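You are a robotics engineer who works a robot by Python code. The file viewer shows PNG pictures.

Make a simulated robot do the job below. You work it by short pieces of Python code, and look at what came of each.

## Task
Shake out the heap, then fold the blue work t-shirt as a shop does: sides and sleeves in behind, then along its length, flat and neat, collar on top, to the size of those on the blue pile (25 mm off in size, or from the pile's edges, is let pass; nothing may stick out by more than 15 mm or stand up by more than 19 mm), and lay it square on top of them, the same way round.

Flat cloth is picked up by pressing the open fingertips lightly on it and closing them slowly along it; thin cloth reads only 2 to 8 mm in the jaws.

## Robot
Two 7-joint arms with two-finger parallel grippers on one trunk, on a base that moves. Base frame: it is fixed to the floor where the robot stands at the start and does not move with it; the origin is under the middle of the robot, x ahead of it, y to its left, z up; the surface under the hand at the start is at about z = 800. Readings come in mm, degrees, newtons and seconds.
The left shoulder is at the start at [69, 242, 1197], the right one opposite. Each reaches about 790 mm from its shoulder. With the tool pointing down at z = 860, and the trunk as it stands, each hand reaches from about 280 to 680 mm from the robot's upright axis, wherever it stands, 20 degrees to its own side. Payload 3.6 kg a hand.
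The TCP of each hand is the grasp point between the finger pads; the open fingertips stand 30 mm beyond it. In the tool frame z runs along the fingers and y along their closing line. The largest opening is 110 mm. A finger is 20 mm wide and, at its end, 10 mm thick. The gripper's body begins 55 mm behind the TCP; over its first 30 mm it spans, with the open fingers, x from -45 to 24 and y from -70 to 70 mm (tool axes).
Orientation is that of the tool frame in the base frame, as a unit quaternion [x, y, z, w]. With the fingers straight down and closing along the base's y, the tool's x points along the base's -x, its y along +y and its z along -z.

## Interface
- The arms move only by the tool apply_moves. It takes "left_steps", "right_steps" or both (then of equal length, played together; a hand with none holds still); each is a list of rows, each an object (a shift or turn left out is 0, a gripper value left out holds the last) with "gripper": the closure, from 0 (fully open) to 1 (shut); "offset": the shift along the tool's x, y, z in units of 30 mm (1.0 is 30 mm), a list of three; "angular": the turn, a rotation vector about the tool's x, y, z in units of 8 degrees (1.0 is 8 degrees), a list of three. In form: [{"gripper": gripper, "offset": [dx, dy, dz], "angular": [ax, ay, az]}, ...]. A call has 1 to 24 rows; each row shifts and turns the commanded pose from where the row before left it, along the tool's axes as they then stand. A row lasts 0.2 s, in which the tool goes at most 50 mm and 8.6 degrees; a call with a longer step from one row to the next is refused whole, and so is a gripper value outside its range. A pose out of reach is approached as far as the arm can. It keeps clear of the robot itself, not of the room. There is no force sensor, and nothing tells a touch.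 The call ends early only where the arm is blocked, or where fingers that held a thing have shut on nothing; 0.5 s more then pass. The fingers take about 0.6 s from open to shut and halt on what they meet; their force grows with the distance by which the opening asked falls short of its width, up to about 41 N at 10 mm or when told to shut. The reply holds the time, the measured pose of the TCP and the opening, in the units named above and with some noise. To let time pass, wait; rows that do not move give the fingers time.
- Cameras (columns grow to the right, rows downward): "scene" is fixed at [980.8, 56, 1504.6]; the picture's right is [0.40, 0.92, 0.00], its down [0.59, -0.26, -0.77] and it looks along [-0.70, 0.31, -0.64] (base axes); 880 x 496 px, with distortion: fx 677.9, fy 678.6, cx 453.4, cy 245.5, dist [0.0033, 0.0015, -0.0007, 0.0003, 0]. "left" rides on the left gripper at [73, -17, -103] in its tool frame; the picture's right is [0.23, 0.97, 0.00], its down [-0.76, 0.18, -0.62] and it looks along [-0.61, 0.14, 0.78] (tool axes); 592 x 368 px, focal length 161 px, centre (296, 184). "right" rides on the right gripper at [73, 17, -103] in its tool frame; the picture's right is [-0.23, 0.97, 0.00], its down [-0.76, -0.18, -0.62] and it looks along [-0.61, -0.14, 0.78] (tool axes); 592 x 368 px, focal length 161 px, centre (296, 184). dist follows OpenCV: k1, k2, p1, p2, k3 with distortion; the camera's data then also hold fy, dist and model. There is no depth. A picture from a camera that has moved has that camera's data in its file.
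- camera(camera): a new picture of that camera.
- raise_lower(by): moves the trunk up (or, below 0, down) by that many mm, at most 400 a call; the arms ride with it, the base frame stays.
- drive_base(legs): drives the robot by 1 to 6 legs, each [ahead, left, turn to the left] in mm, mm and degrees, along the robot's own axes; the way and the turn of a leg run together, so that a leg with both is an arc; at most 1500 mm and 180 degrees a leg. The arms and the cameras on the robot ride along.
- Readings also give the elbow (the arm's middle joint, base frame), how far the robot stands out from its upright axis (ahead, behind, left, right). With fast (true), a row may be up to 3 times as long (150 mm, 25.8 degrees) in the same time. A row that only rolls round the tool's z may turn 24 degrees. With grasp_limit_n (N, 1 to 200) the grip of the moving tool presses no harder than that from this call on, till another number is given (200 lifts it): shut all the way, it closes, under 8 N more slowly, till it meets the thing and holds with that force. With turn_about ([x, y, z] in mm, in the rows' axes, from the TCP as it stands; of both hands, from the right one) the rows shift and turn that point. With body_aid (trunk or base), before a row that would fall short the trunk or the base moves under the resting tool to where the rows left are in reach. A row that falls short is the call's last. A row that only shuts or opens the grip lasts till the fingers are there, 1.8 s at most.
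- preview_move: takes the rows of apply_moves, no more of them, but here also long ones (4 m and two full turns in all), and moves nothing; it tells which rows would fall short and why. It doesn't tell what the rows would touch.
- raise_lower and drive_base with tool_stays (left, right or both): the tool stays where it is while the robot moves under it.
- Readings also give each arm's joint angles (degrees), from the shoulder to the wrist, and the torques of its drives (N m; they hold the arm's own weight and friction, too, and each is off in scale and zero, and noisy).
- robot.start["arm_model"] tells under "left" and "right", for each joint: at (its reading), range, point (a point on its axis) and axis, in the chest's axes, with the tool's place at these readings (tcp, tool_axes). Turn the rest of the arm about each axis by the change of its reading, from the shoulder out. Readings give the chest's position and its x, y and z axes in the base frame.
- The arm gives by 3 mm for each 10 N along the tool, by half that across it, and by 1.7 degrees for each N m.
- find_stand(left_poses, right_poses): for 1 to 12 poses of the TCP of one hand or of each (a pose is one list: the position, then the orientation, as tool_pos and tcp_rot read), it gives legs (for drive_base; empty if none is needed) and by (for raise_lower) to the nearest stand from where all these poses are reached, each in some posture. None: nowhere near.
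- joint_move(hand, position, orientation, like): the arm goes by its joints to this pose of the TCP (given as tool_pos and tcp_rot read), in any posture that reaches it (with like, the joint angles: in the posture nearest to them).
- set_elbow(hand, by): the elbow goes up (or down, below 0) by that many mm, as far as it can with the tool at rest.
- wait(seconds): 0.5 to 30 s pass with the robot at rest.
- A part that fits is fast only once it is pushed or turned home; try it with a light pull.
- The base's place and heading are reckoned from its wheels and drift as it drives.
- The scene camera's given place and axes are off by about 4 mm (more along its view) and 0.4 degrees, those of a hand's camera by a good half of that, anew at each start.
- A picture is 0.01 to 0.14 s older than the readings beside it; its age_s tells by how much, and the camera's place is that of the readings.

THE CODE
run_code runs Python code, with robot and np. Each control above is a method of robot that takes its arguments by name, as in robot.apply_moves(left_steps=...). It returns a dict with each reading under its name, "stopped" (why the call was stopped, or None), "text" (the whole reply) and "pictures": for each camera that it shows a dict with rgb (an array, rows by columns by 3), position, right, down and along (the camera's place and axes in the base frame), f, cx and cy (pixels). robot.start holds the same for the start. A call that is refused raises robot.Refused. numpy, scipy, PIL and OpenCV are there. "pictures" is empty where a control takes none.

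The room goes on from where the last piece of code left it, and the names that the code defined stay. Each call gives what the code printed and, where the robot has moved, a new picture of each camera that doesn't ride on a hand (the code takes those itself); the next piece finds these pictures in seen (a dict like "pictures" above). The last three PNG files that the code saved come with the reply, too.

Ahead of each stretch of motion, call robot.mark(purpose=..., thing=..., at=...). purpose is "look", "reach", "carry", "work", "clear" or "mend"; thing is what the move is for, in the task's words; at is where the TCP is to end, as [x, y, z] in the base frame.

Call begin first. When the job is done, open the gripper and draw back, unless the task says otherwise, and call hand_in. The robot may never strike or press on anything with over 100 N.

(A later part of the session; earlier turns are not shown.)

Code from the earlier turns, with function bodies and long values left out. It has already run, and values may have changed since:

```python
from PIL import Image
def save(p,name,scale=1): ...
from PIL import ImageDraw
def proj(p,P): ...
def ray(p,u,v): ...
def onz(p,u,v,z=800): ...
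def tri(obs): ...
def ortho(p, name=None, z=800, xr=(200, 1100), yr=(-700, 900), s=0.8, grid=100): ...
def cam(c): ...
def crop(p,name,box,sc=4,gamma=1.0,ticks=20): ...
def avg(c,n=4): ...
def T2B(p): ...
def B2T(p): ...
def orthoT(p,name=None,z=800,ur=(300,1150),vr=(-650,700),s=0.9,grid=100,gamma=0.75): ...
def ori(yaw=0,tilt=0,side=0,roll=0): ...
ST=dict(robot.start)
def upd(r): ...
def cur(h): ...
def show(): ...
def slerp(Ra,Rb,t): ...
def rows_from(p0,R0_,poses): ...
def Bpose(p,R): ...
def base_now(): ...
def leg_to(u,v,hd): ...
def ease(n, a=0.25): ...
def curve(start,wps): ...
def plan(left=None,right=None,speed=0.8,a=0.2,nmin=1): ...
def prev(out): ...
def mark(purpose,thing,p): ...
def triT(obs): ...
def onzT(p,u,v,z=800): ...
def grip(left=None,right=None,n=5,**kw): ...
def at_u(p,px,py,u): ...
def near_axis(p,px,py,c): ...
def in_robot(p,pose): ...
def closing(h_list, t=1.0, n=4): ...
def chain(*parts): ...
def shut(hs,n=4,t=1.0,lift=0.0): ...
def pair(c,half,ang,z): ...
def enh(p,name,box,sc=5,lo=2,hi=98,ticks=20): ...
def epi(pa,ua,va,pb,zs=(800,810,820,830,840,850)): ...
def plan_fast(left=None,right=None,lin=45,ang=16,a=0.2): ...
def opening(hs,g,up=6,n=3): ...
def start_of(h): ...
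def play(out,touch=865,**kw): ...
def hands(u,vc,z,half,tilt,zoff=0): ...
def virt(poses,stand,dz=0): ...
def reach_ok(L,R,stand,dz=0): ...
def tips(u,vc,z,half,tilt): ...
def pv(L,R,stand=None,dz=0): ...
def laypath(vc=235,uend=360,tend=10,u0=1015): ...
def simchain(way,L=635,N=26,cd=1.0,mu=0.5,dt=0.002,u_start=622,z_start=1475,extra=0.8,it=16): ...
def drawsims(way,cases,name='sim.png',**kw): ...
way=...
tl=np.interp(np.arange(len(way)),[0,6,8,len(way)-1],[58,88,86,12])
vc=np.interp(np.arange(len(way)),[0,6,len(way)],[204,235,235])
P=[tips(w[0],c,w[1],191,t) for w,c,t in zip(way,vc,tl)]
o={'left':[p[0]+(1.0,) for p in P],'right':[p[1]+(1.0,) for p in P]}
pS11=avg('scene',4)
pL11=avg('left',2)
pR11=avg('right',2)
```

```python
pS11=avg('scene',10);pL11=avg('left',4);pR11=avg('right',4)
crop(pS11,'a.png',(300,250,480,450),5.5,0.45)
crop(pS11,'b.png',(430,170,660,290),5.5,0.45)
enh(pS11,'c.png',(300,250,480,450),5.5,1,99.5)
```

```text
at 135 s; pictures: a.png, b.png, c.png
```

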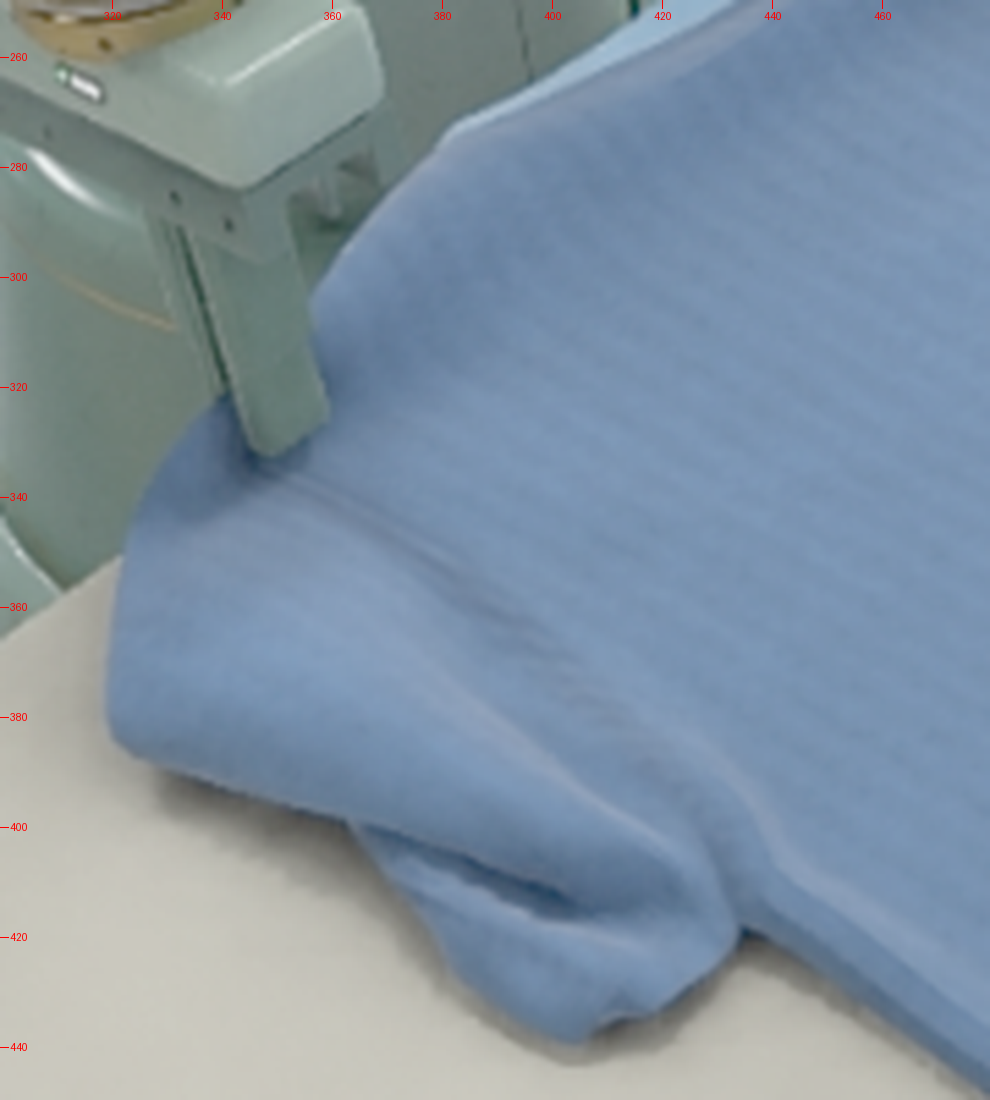

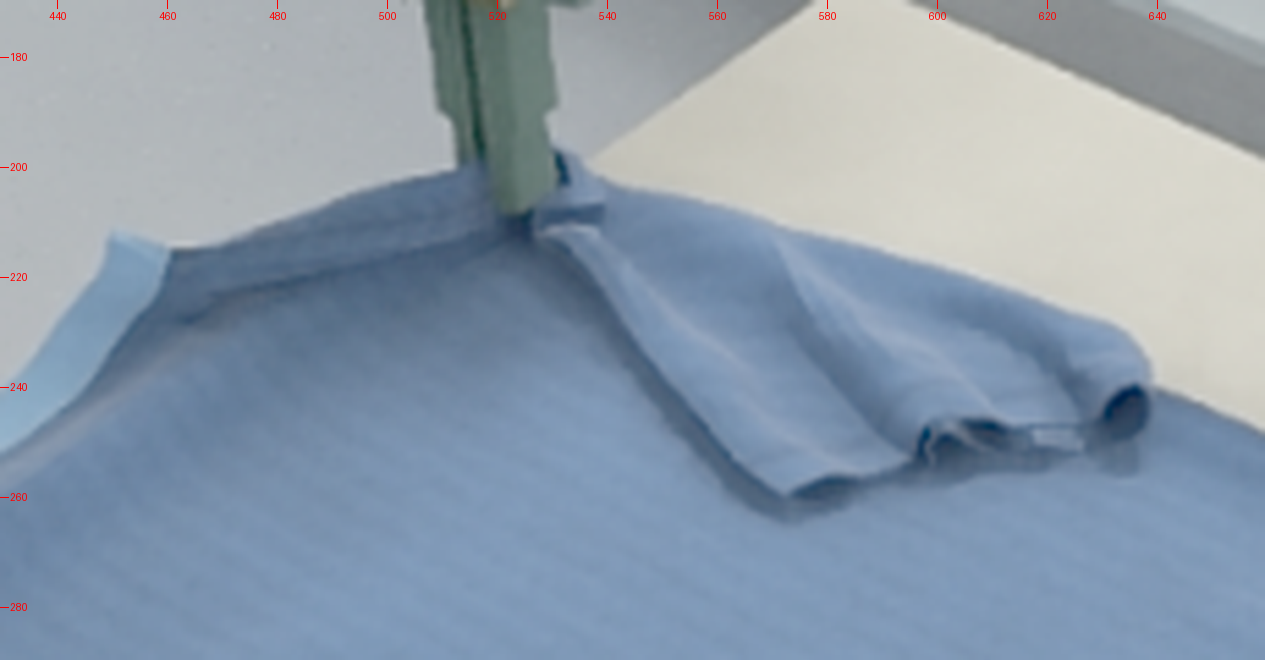

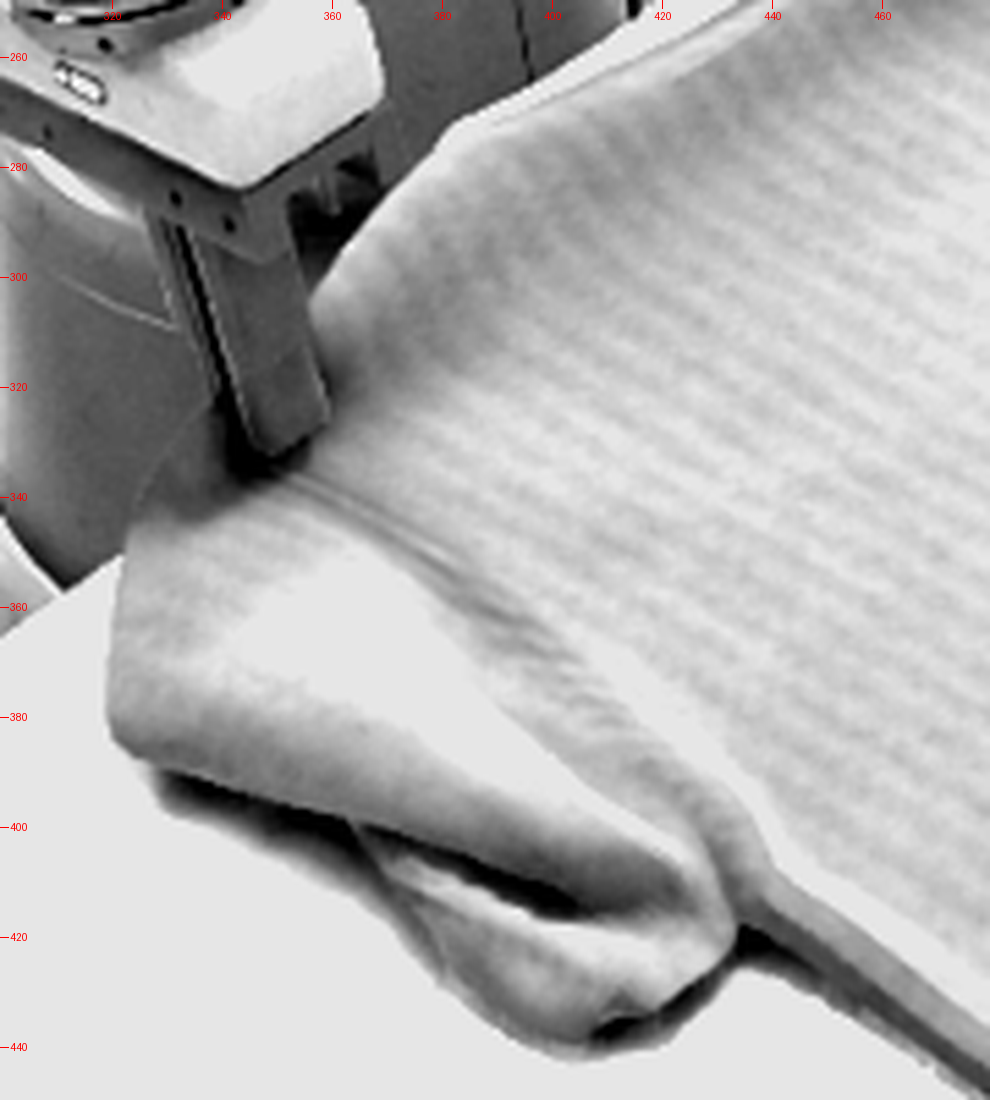

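```python
def rel(hs,g,d,n=3):
    out={}
    for h in hs:
        p,R,g0=start_of(h); dd=np.array(d[h] if isinstance(d,dict) else d,float)
        out[h]=[(p+dd*(i+1)/n,R,g) for i in range(n)]
    return out
tl=np.array([505,385,925.]);tr=np.array([520,-25,925.])
o=chain(lambda:rel(['left','right'],0.72,[-14,0,3],3),
        lambda:plan_fast(left=[([350,428,895],ori(0,8,0,-90)),(tl,ori(-30,0),0.62)],right=[([350,42,895],ori(0,8,0,90)),(tr,ori(10,0),0.62)],ang=12))
print(len(o['left']),prev(o))
mark('reach','the sleeve ends of the t-shirt',tl)
play(o,fast=True); show()
pS12=avg('scene',8);pL12=avg('left',4);pR12=avg('right',4)
orthoT(pS12,'a.png',z=805,ur=(280,1060),vr=(-150,630),s=1.4,grid=50,gamma=0.55)
save(pL12,'left.png',2);save(pR12,'right.png',2)
```

```text
13 every row is in reach
left [504.5 385.2 925.8] z [-0. -0. -1.] y [ 0.5   0.87 -0.  ] gap 40.2 q [ 44.  34. -81.  98.  76. -92.  63.] elb [ 370.  628. 1198.]
right [519.6 -24.7 925.8] z [ 0. -0. -1.] y [-0.17  0.98 -0.  ] gap 40.6 q [ 42.  48. -77.  98.  78. -84.  67.] elb [ 338. -221. 1228.]
base [154.5 232.1] 0.1 chest [ 164.  234. 1398.] trunk [-512.0, 251.0] t 138.3 stopped None
at 138 s; pictures: scene, a.png, left.png, right.png
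```

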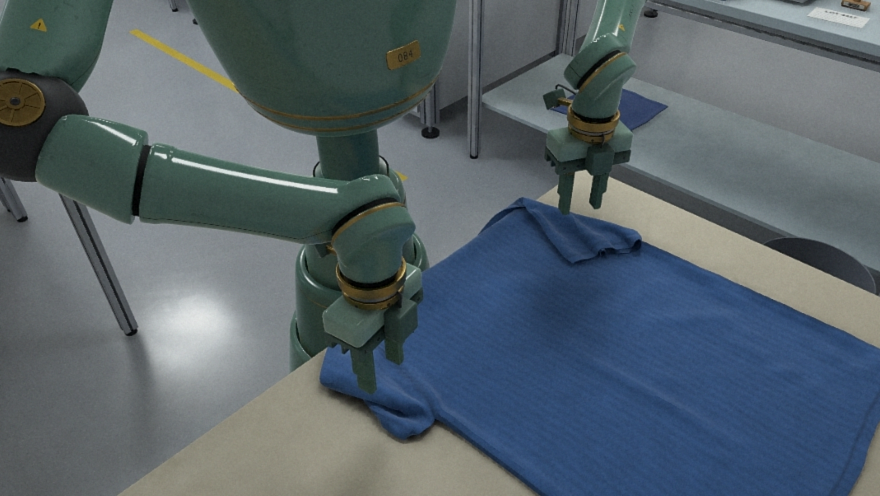

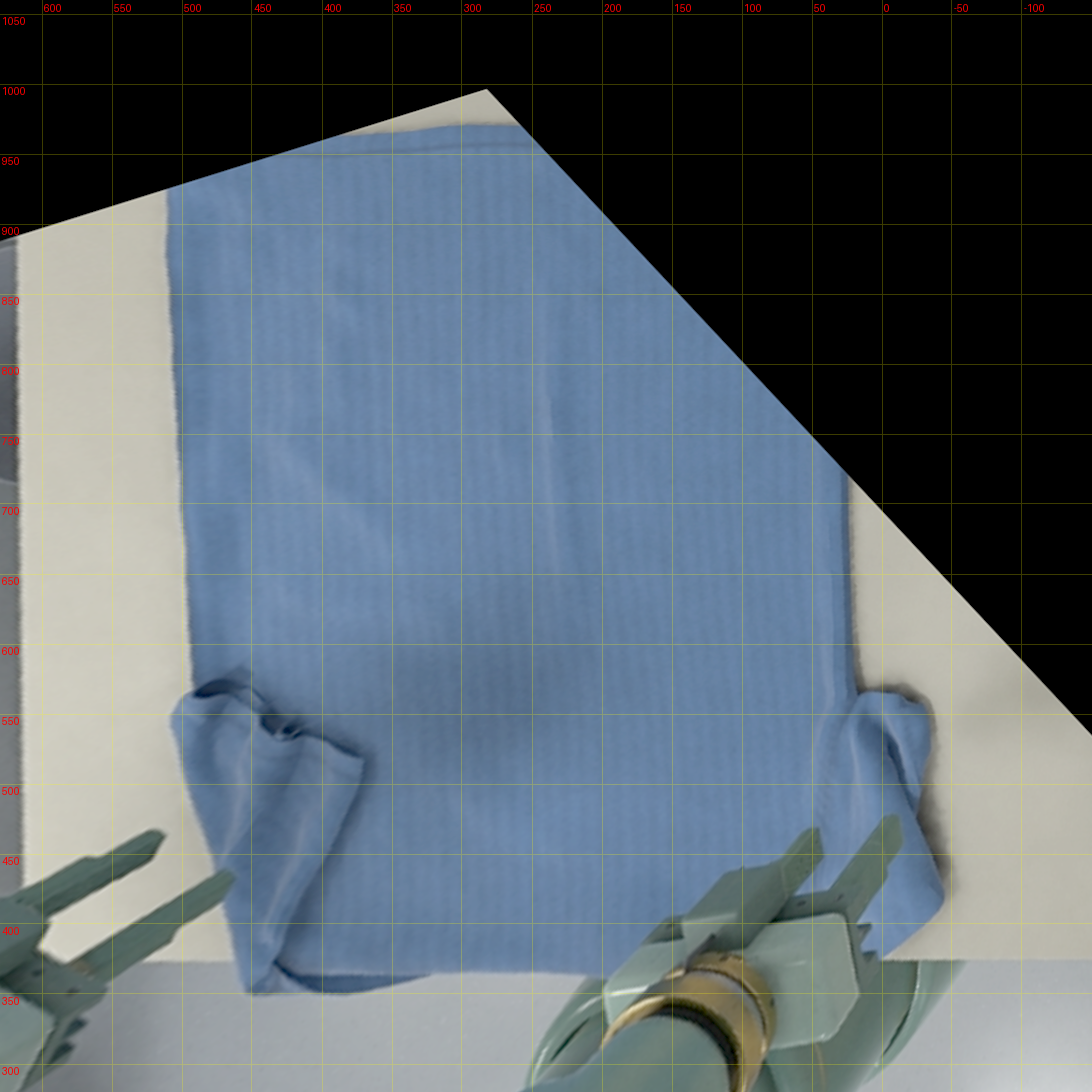

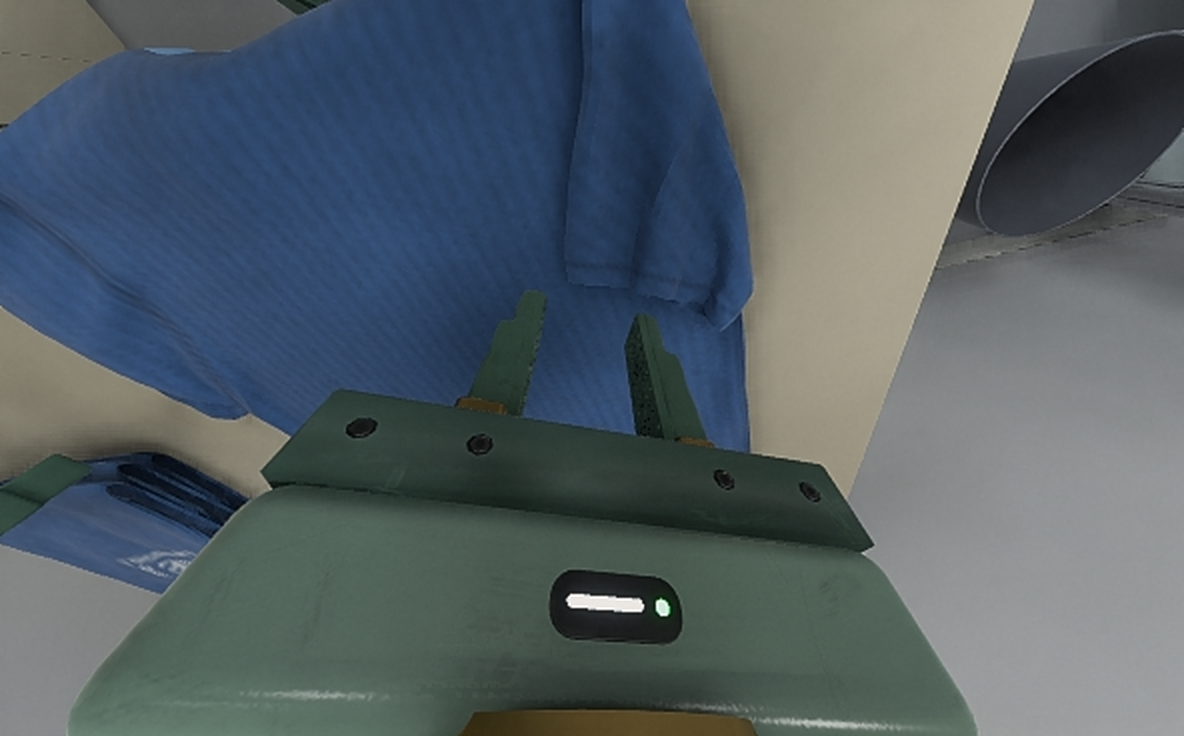

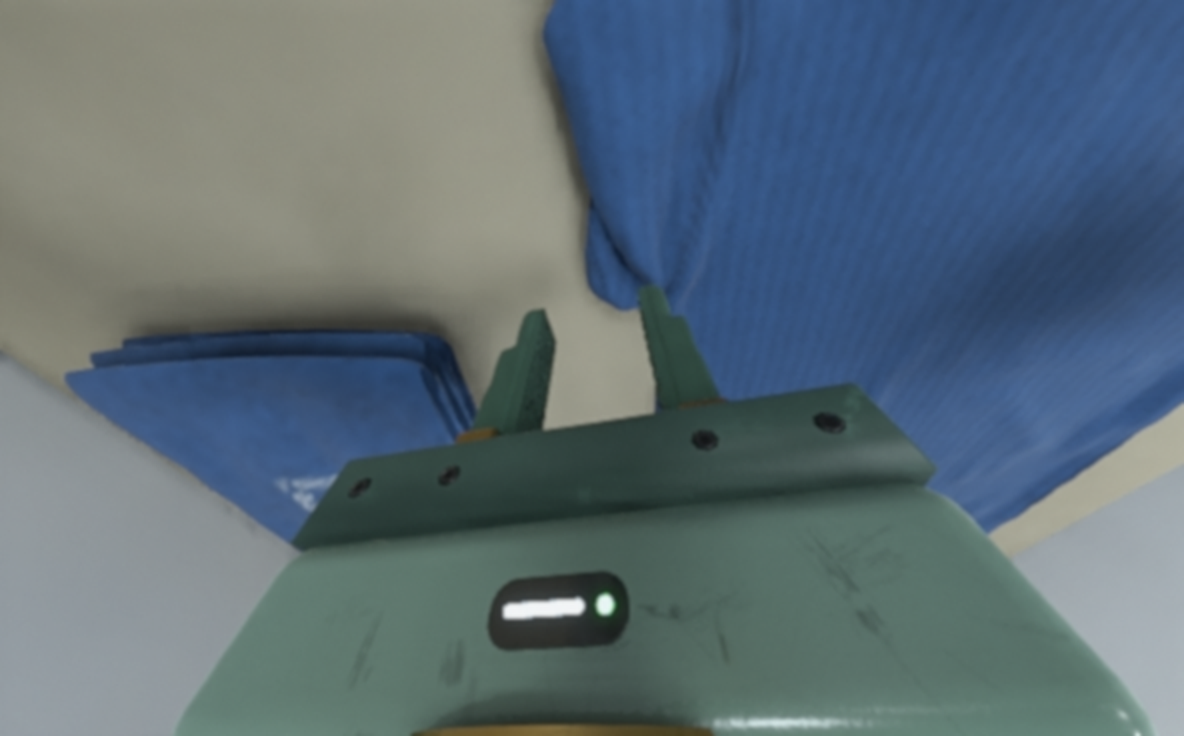

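```python
crop(pS12,'a.png',(490,185,660,280),7,0.45,10)
crop(pL12,'b.png',(260,70,400,180),8,0.5,10)
orthoT(pR12,'c.png',z=810,ur=(400,620),vr=(-110,130),s=4,grid=20,gamma=0.5)
```

```text
at 138 s; pictures: a.png, b.png, c.png
```

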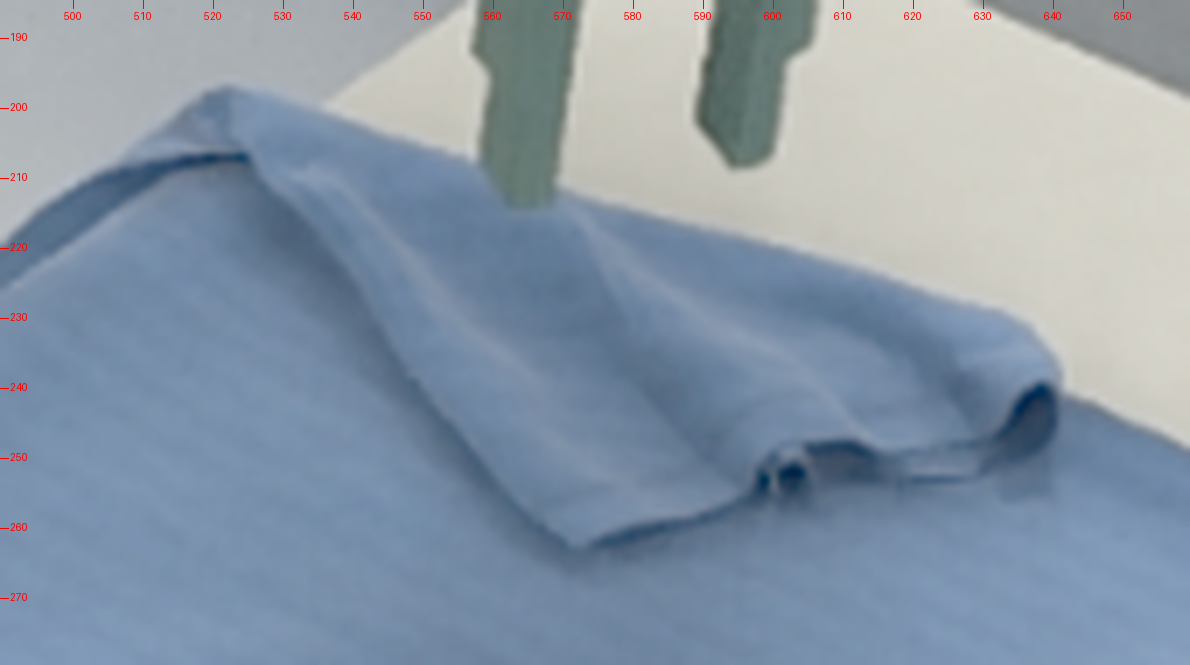

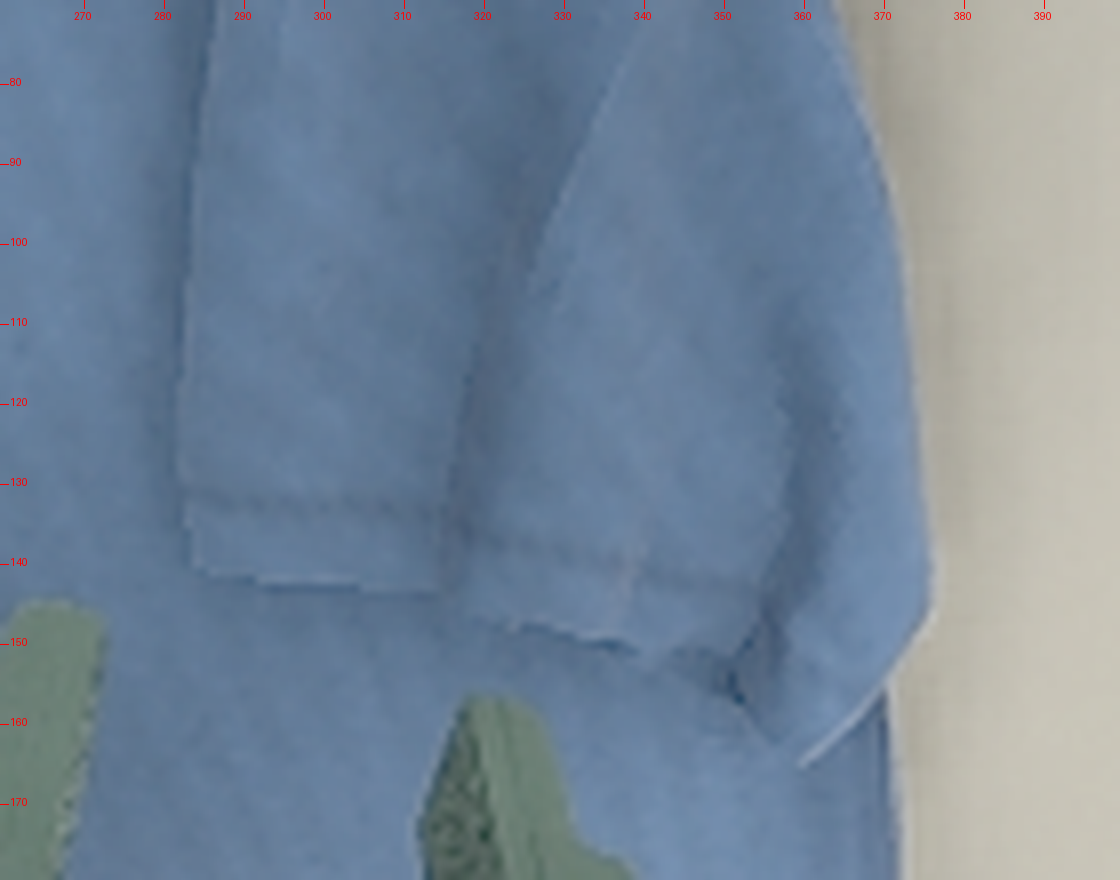

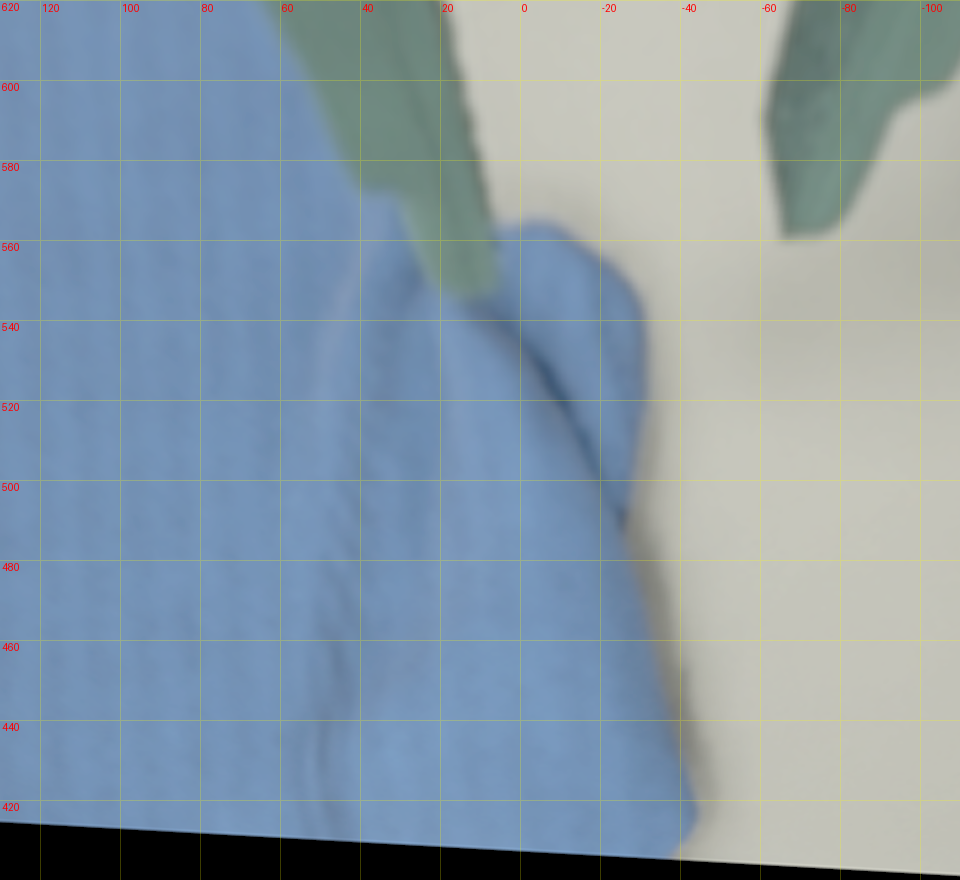

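```python
def fingers_overlay(p,name,box,sc=6):
    crop(p,name,box,sc,0.6,10)
    I=Image.open(name);d=ImageDraw.Draw(I)
    for h in('left','right'):
        q,R=cur(h);g=ST[h+'_finger_gap']/2
        for s in(-1,1):
            for zz,col in((30,'red'),(0,'yellow')):
                P=[q+R@np.array([x,s*y,zz]) for x,y in[(-10,g),(10,g),(10,g+10),(-10,g+10),(-10,g)]]
                uv=(proj(p,T2B(np.array(P)))-box[:2]+0.5)*sc
                if np.isfinite(uv).all(): d.line([tuple(a) for a in uv],fill=col)
    I.save(name)
fingers_overlay(pS12,'a.png',(540,165,630,230),10)
fingers_overlay(pS12,'b.png',(335,330,425,400),10)
print('top corner',triT([(pS12,572,263),(pL12,283.5,140.5)]))
print('cuff b',triT([(pS12,596,256),(pL12,314,143.5)]))
print('cuff c',triT([(pS12,612,248),(pL12,338,150.5)]))
print('cuff low',triT([(pS12,638,239),(pL12,359.5,165)]))
print('armpit B',triT([(pS12,434,419),(pR12,335,152)]))
print('corner B',triT([(pS12,320,384),(pR12,272,18)]))
print('lobe notch',triT([(pS12,363,399),(pR12,295.5,100)]))
```

```text
top corner (array([519.4, 363.4, 810. ]), array([2.5, 2.5]))
cuff b (array([536.9, 404. , 808.5]), array([2.2, 2.2]))
cuff c (array([550.5, 432.5, 816.6]), array([1.5, 1.5]))
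cuff low (array([575.7, 458.8, 831.8]), array([1., 1.]))
armpit B (array([563. ,  24.7, 803.2]), array([6.9, 6.9]))
corner B (array([415.7, -44.3, 801.5]), array([0.1, 0.1]))
lobe notch (array([486. , -27. , 817.7]), array([2.3, 2.3]))
at 138 s; pictures: a.png, b.png
```

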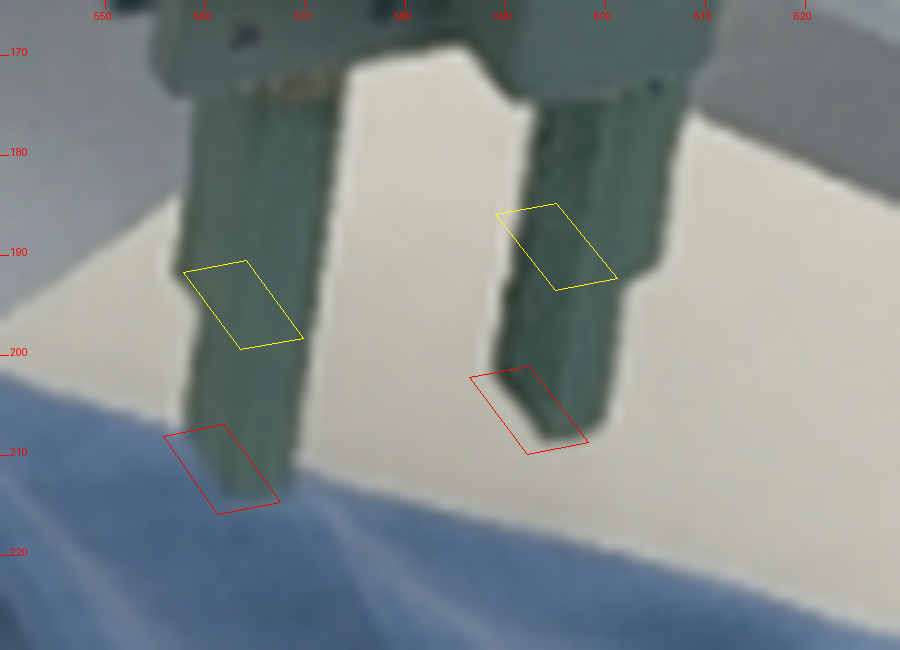

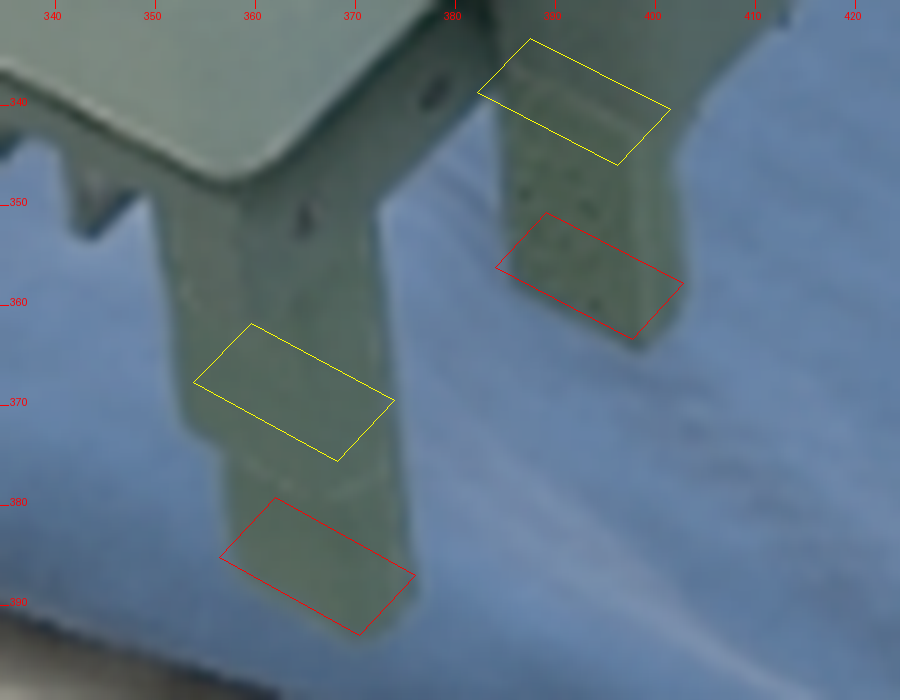

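```python
g=np.array([547,-20,834.]);Rg=ori(35,0)
o=chain(lambda:plan(right=[(g+[0,0,35],Rg,0.66),(g,Rg,0.66)],speed=0.5),lambda:shut(['right'],n=1))
print(len(o['right']),prev(o))
mark('reach','the right sleeve of the t-shirt',g)
play(o); print(cur('right')[0],ST['right_finger_gap'])
o=plan(right=[([566,-20,868],ori(35,0)),([566,45,930],ori(20,0)),([562,120,968],ori(0,0)),([556,200,915],ori(-22,0)),([552,250,858],ori(-35,0))],speed=0.5)
print(len(o['right']),prev(o))
if ST['right_finger_gap']>1:
    mark('work','fold the right sleeve and side in behind',[552,250,858])
    play(o); show()
pS13=avg('scene',4);pR13=avg('right',2)
orthoT(pS13,'a.png',z=808,ur=(280,1000),vr=(-100,580),s=1.5,grid=50,gamma=0.55)
save(pR13,'right.png',2)
```

```text
9 every row is in reach
[546.81643082 -19.87563808 834.2       ] 3.5
18 every row is in reach
left [504.4 385.2 925.6] z [-0. -0. -1.] y [ 0.5   0.87 -0.  ] gap 40.2 q [ 44.  34. -81.  98.  76. -92.  63.] elb [ 370.  628. 1198.]
right [551.3 250.  857.4] z [ 0. -0. -1.] y [0.57 0.82 0.  ] gap 3.5 q [ 44.  -3. -81.  50.  68. -81. 116.] elb [ 395.   39. 1172.]
base [154.5 232.1] 0.1 chest [ 164.  234. 1398.] trunk [-512.0, 251.0] t 145.0 stopped None
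at 145 s; pictures: scene, a.png, right.png
```

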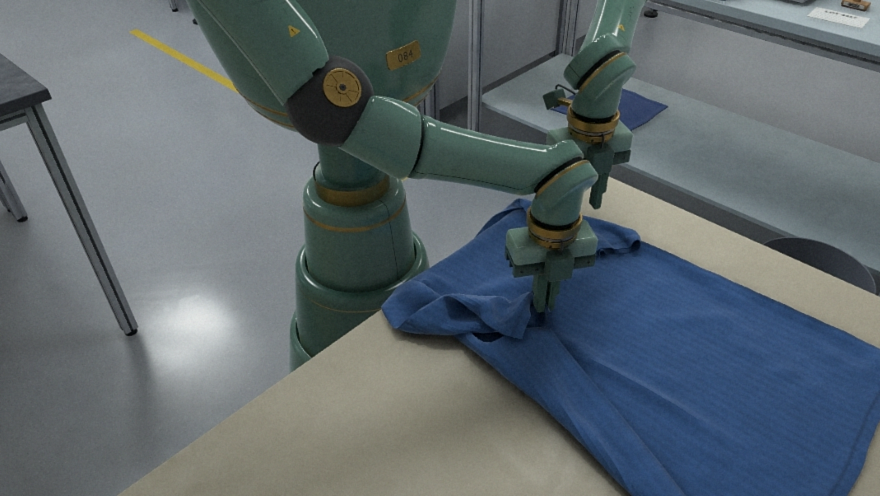

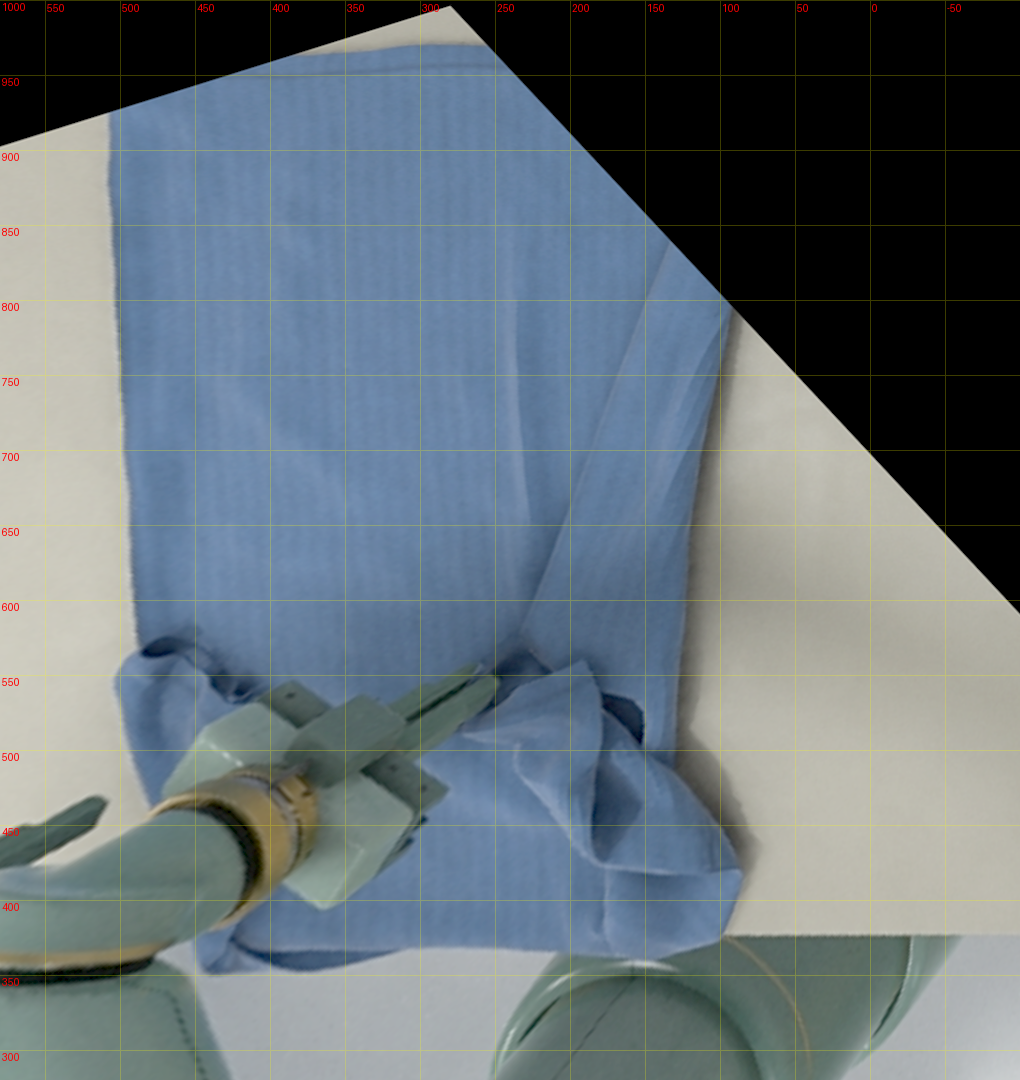

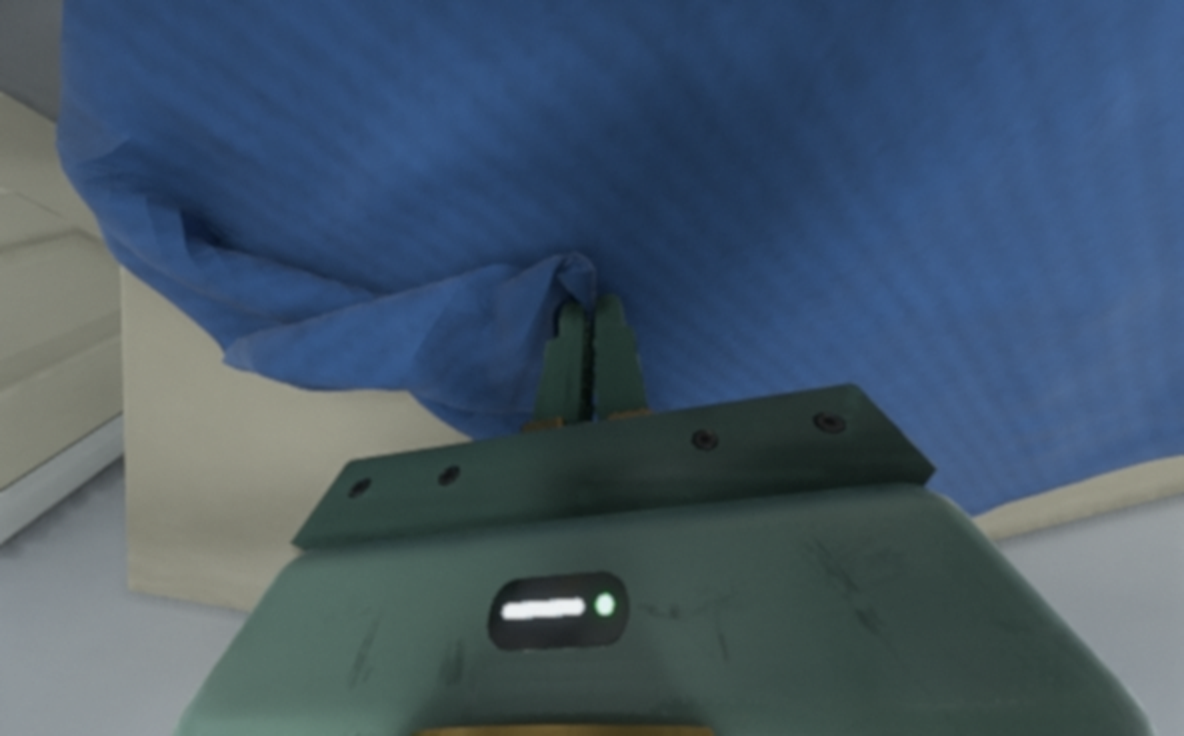

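```python
pS13=avg('scene',10);pL13=avg('left',4);pR13=avg('right',4)
crop(pS13,'a.png',(370,255,570,375),6.2,0.45,10)
save(pL13,'left.png',2)
crop(pR13,'b.png',(20,50,320,230),4,0.5)
```

```text
at 145 s; pictures: a.png, left.png, b.png
```

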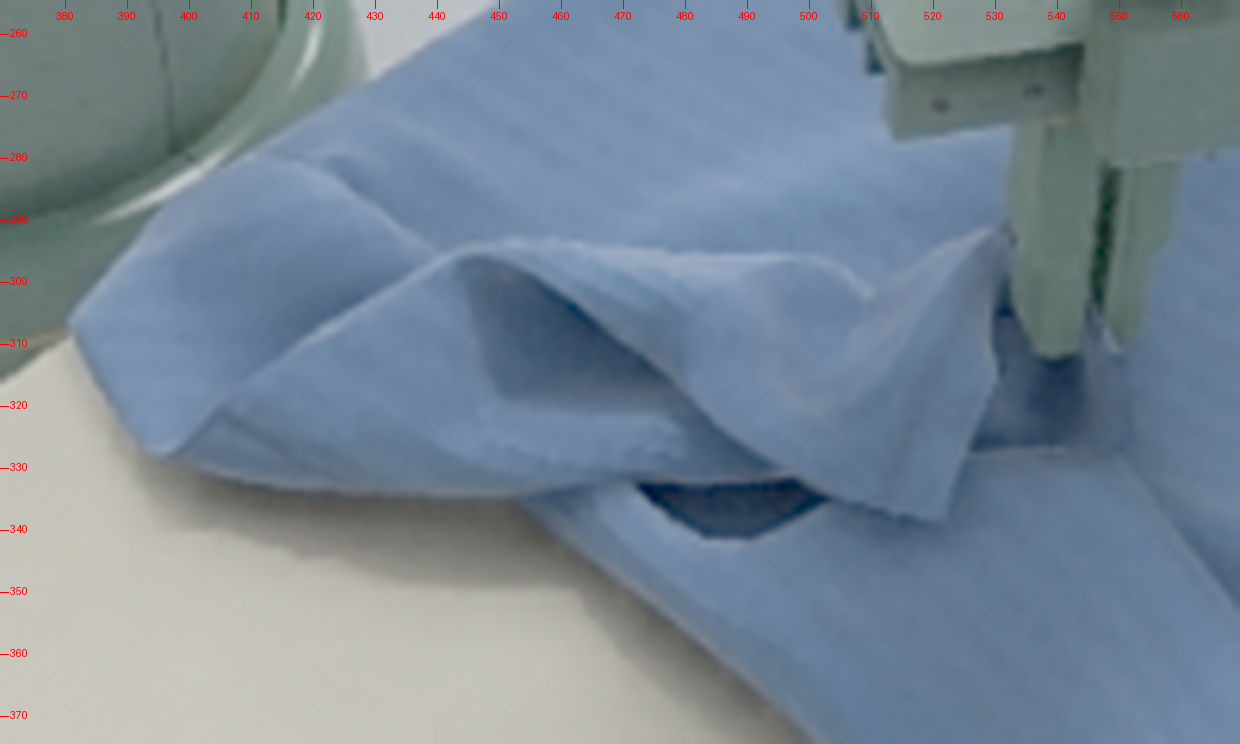

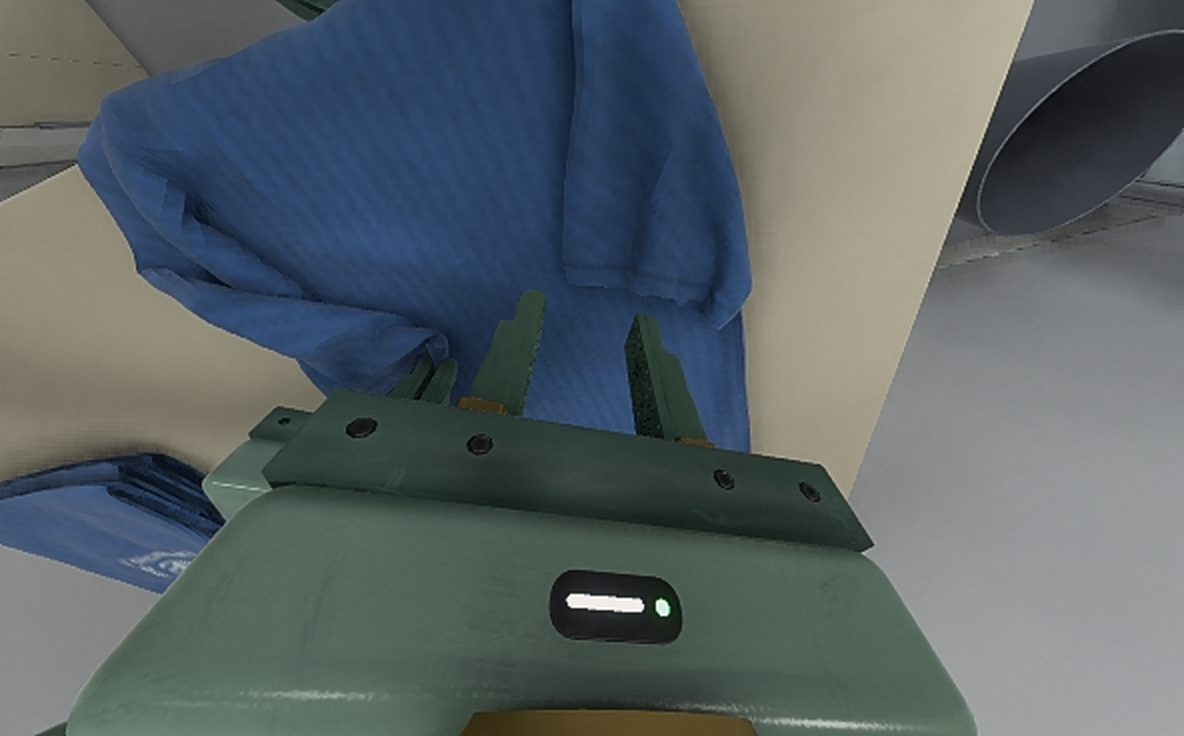

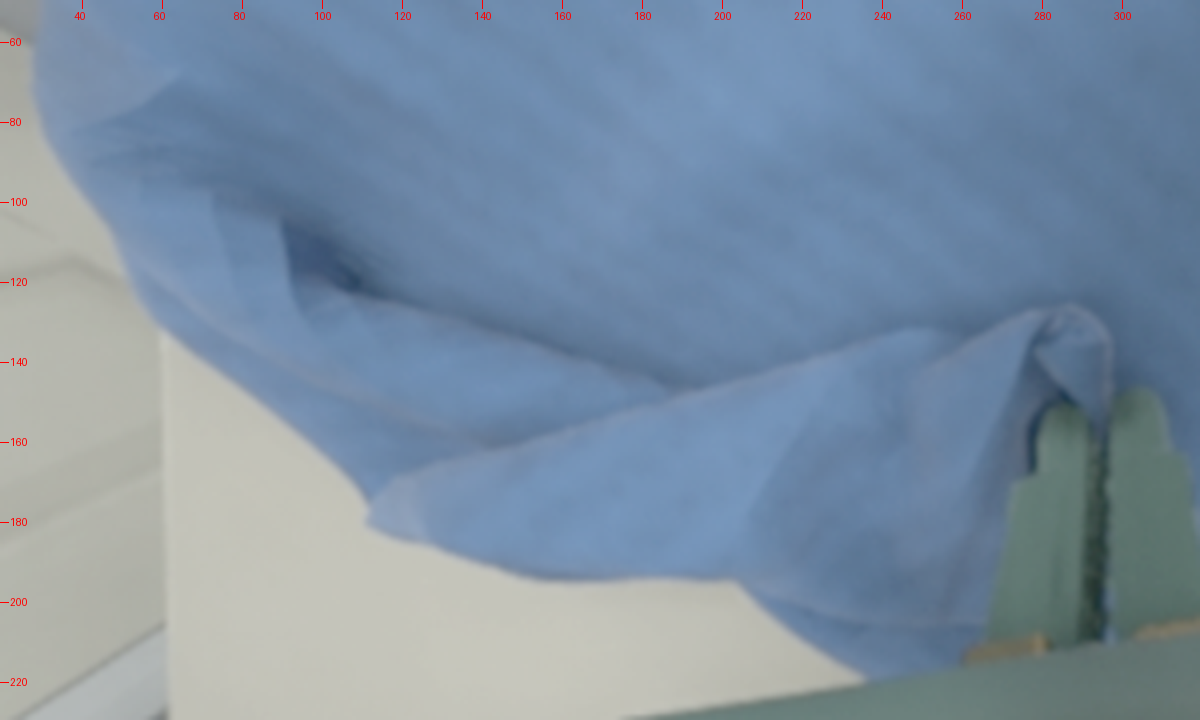

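```python
tr=np.array([540,175,935.])
o=chain(lambda:plan(right=[([552,250,846],ori(-35,0))],speed=0.3),lambda:rel(['right'],0.72,[6,10,3],3),
        lambda:plan(right=[([556,255,900],ori(-30,0)),(tr,ori(0,0),0.65)],speed=0.7))
print(len(o['right']),prev(o))
mark('reach','the top corner of the right sleeve',tr)
play(o); show()
pS14=avg('scene',10);pL14=avg('left',4);pR14=avg('right',4)
crop(pS14,'a.png',(370,255,580,375),6,0.45,10)
crop(pL14,'b.png',(20,30,280,220),4.5,0.5)
crop(pR14,'c.png',(150,0,450,220),4,0.5)
```

```text
11 every row is in reach
left [504.4 385.5 925.5] z [-0. -0. -1.] y [ 0.5   0.87 -0.  ] gap 40.2 q [ 44.  34. -81.  98.  76. -92.  63.] elb [ 370.  628. 1198.]
right [539.9 174.8 934.8] z [-0. -0. -1.] y [-0.01  1.   -0.  ] gap 37.4 q [ 49.  18. -82.  84.  79. -96.  96.] elb [ 411.  -76. 1193.]
base [154.5 232.1] 0.1 chest [ 164.  234. 1398.] trunk [-512.0, 251.0] t 147.9 stopped None
at 148 s; pictures: scene, a.png, b.png, c.png
```

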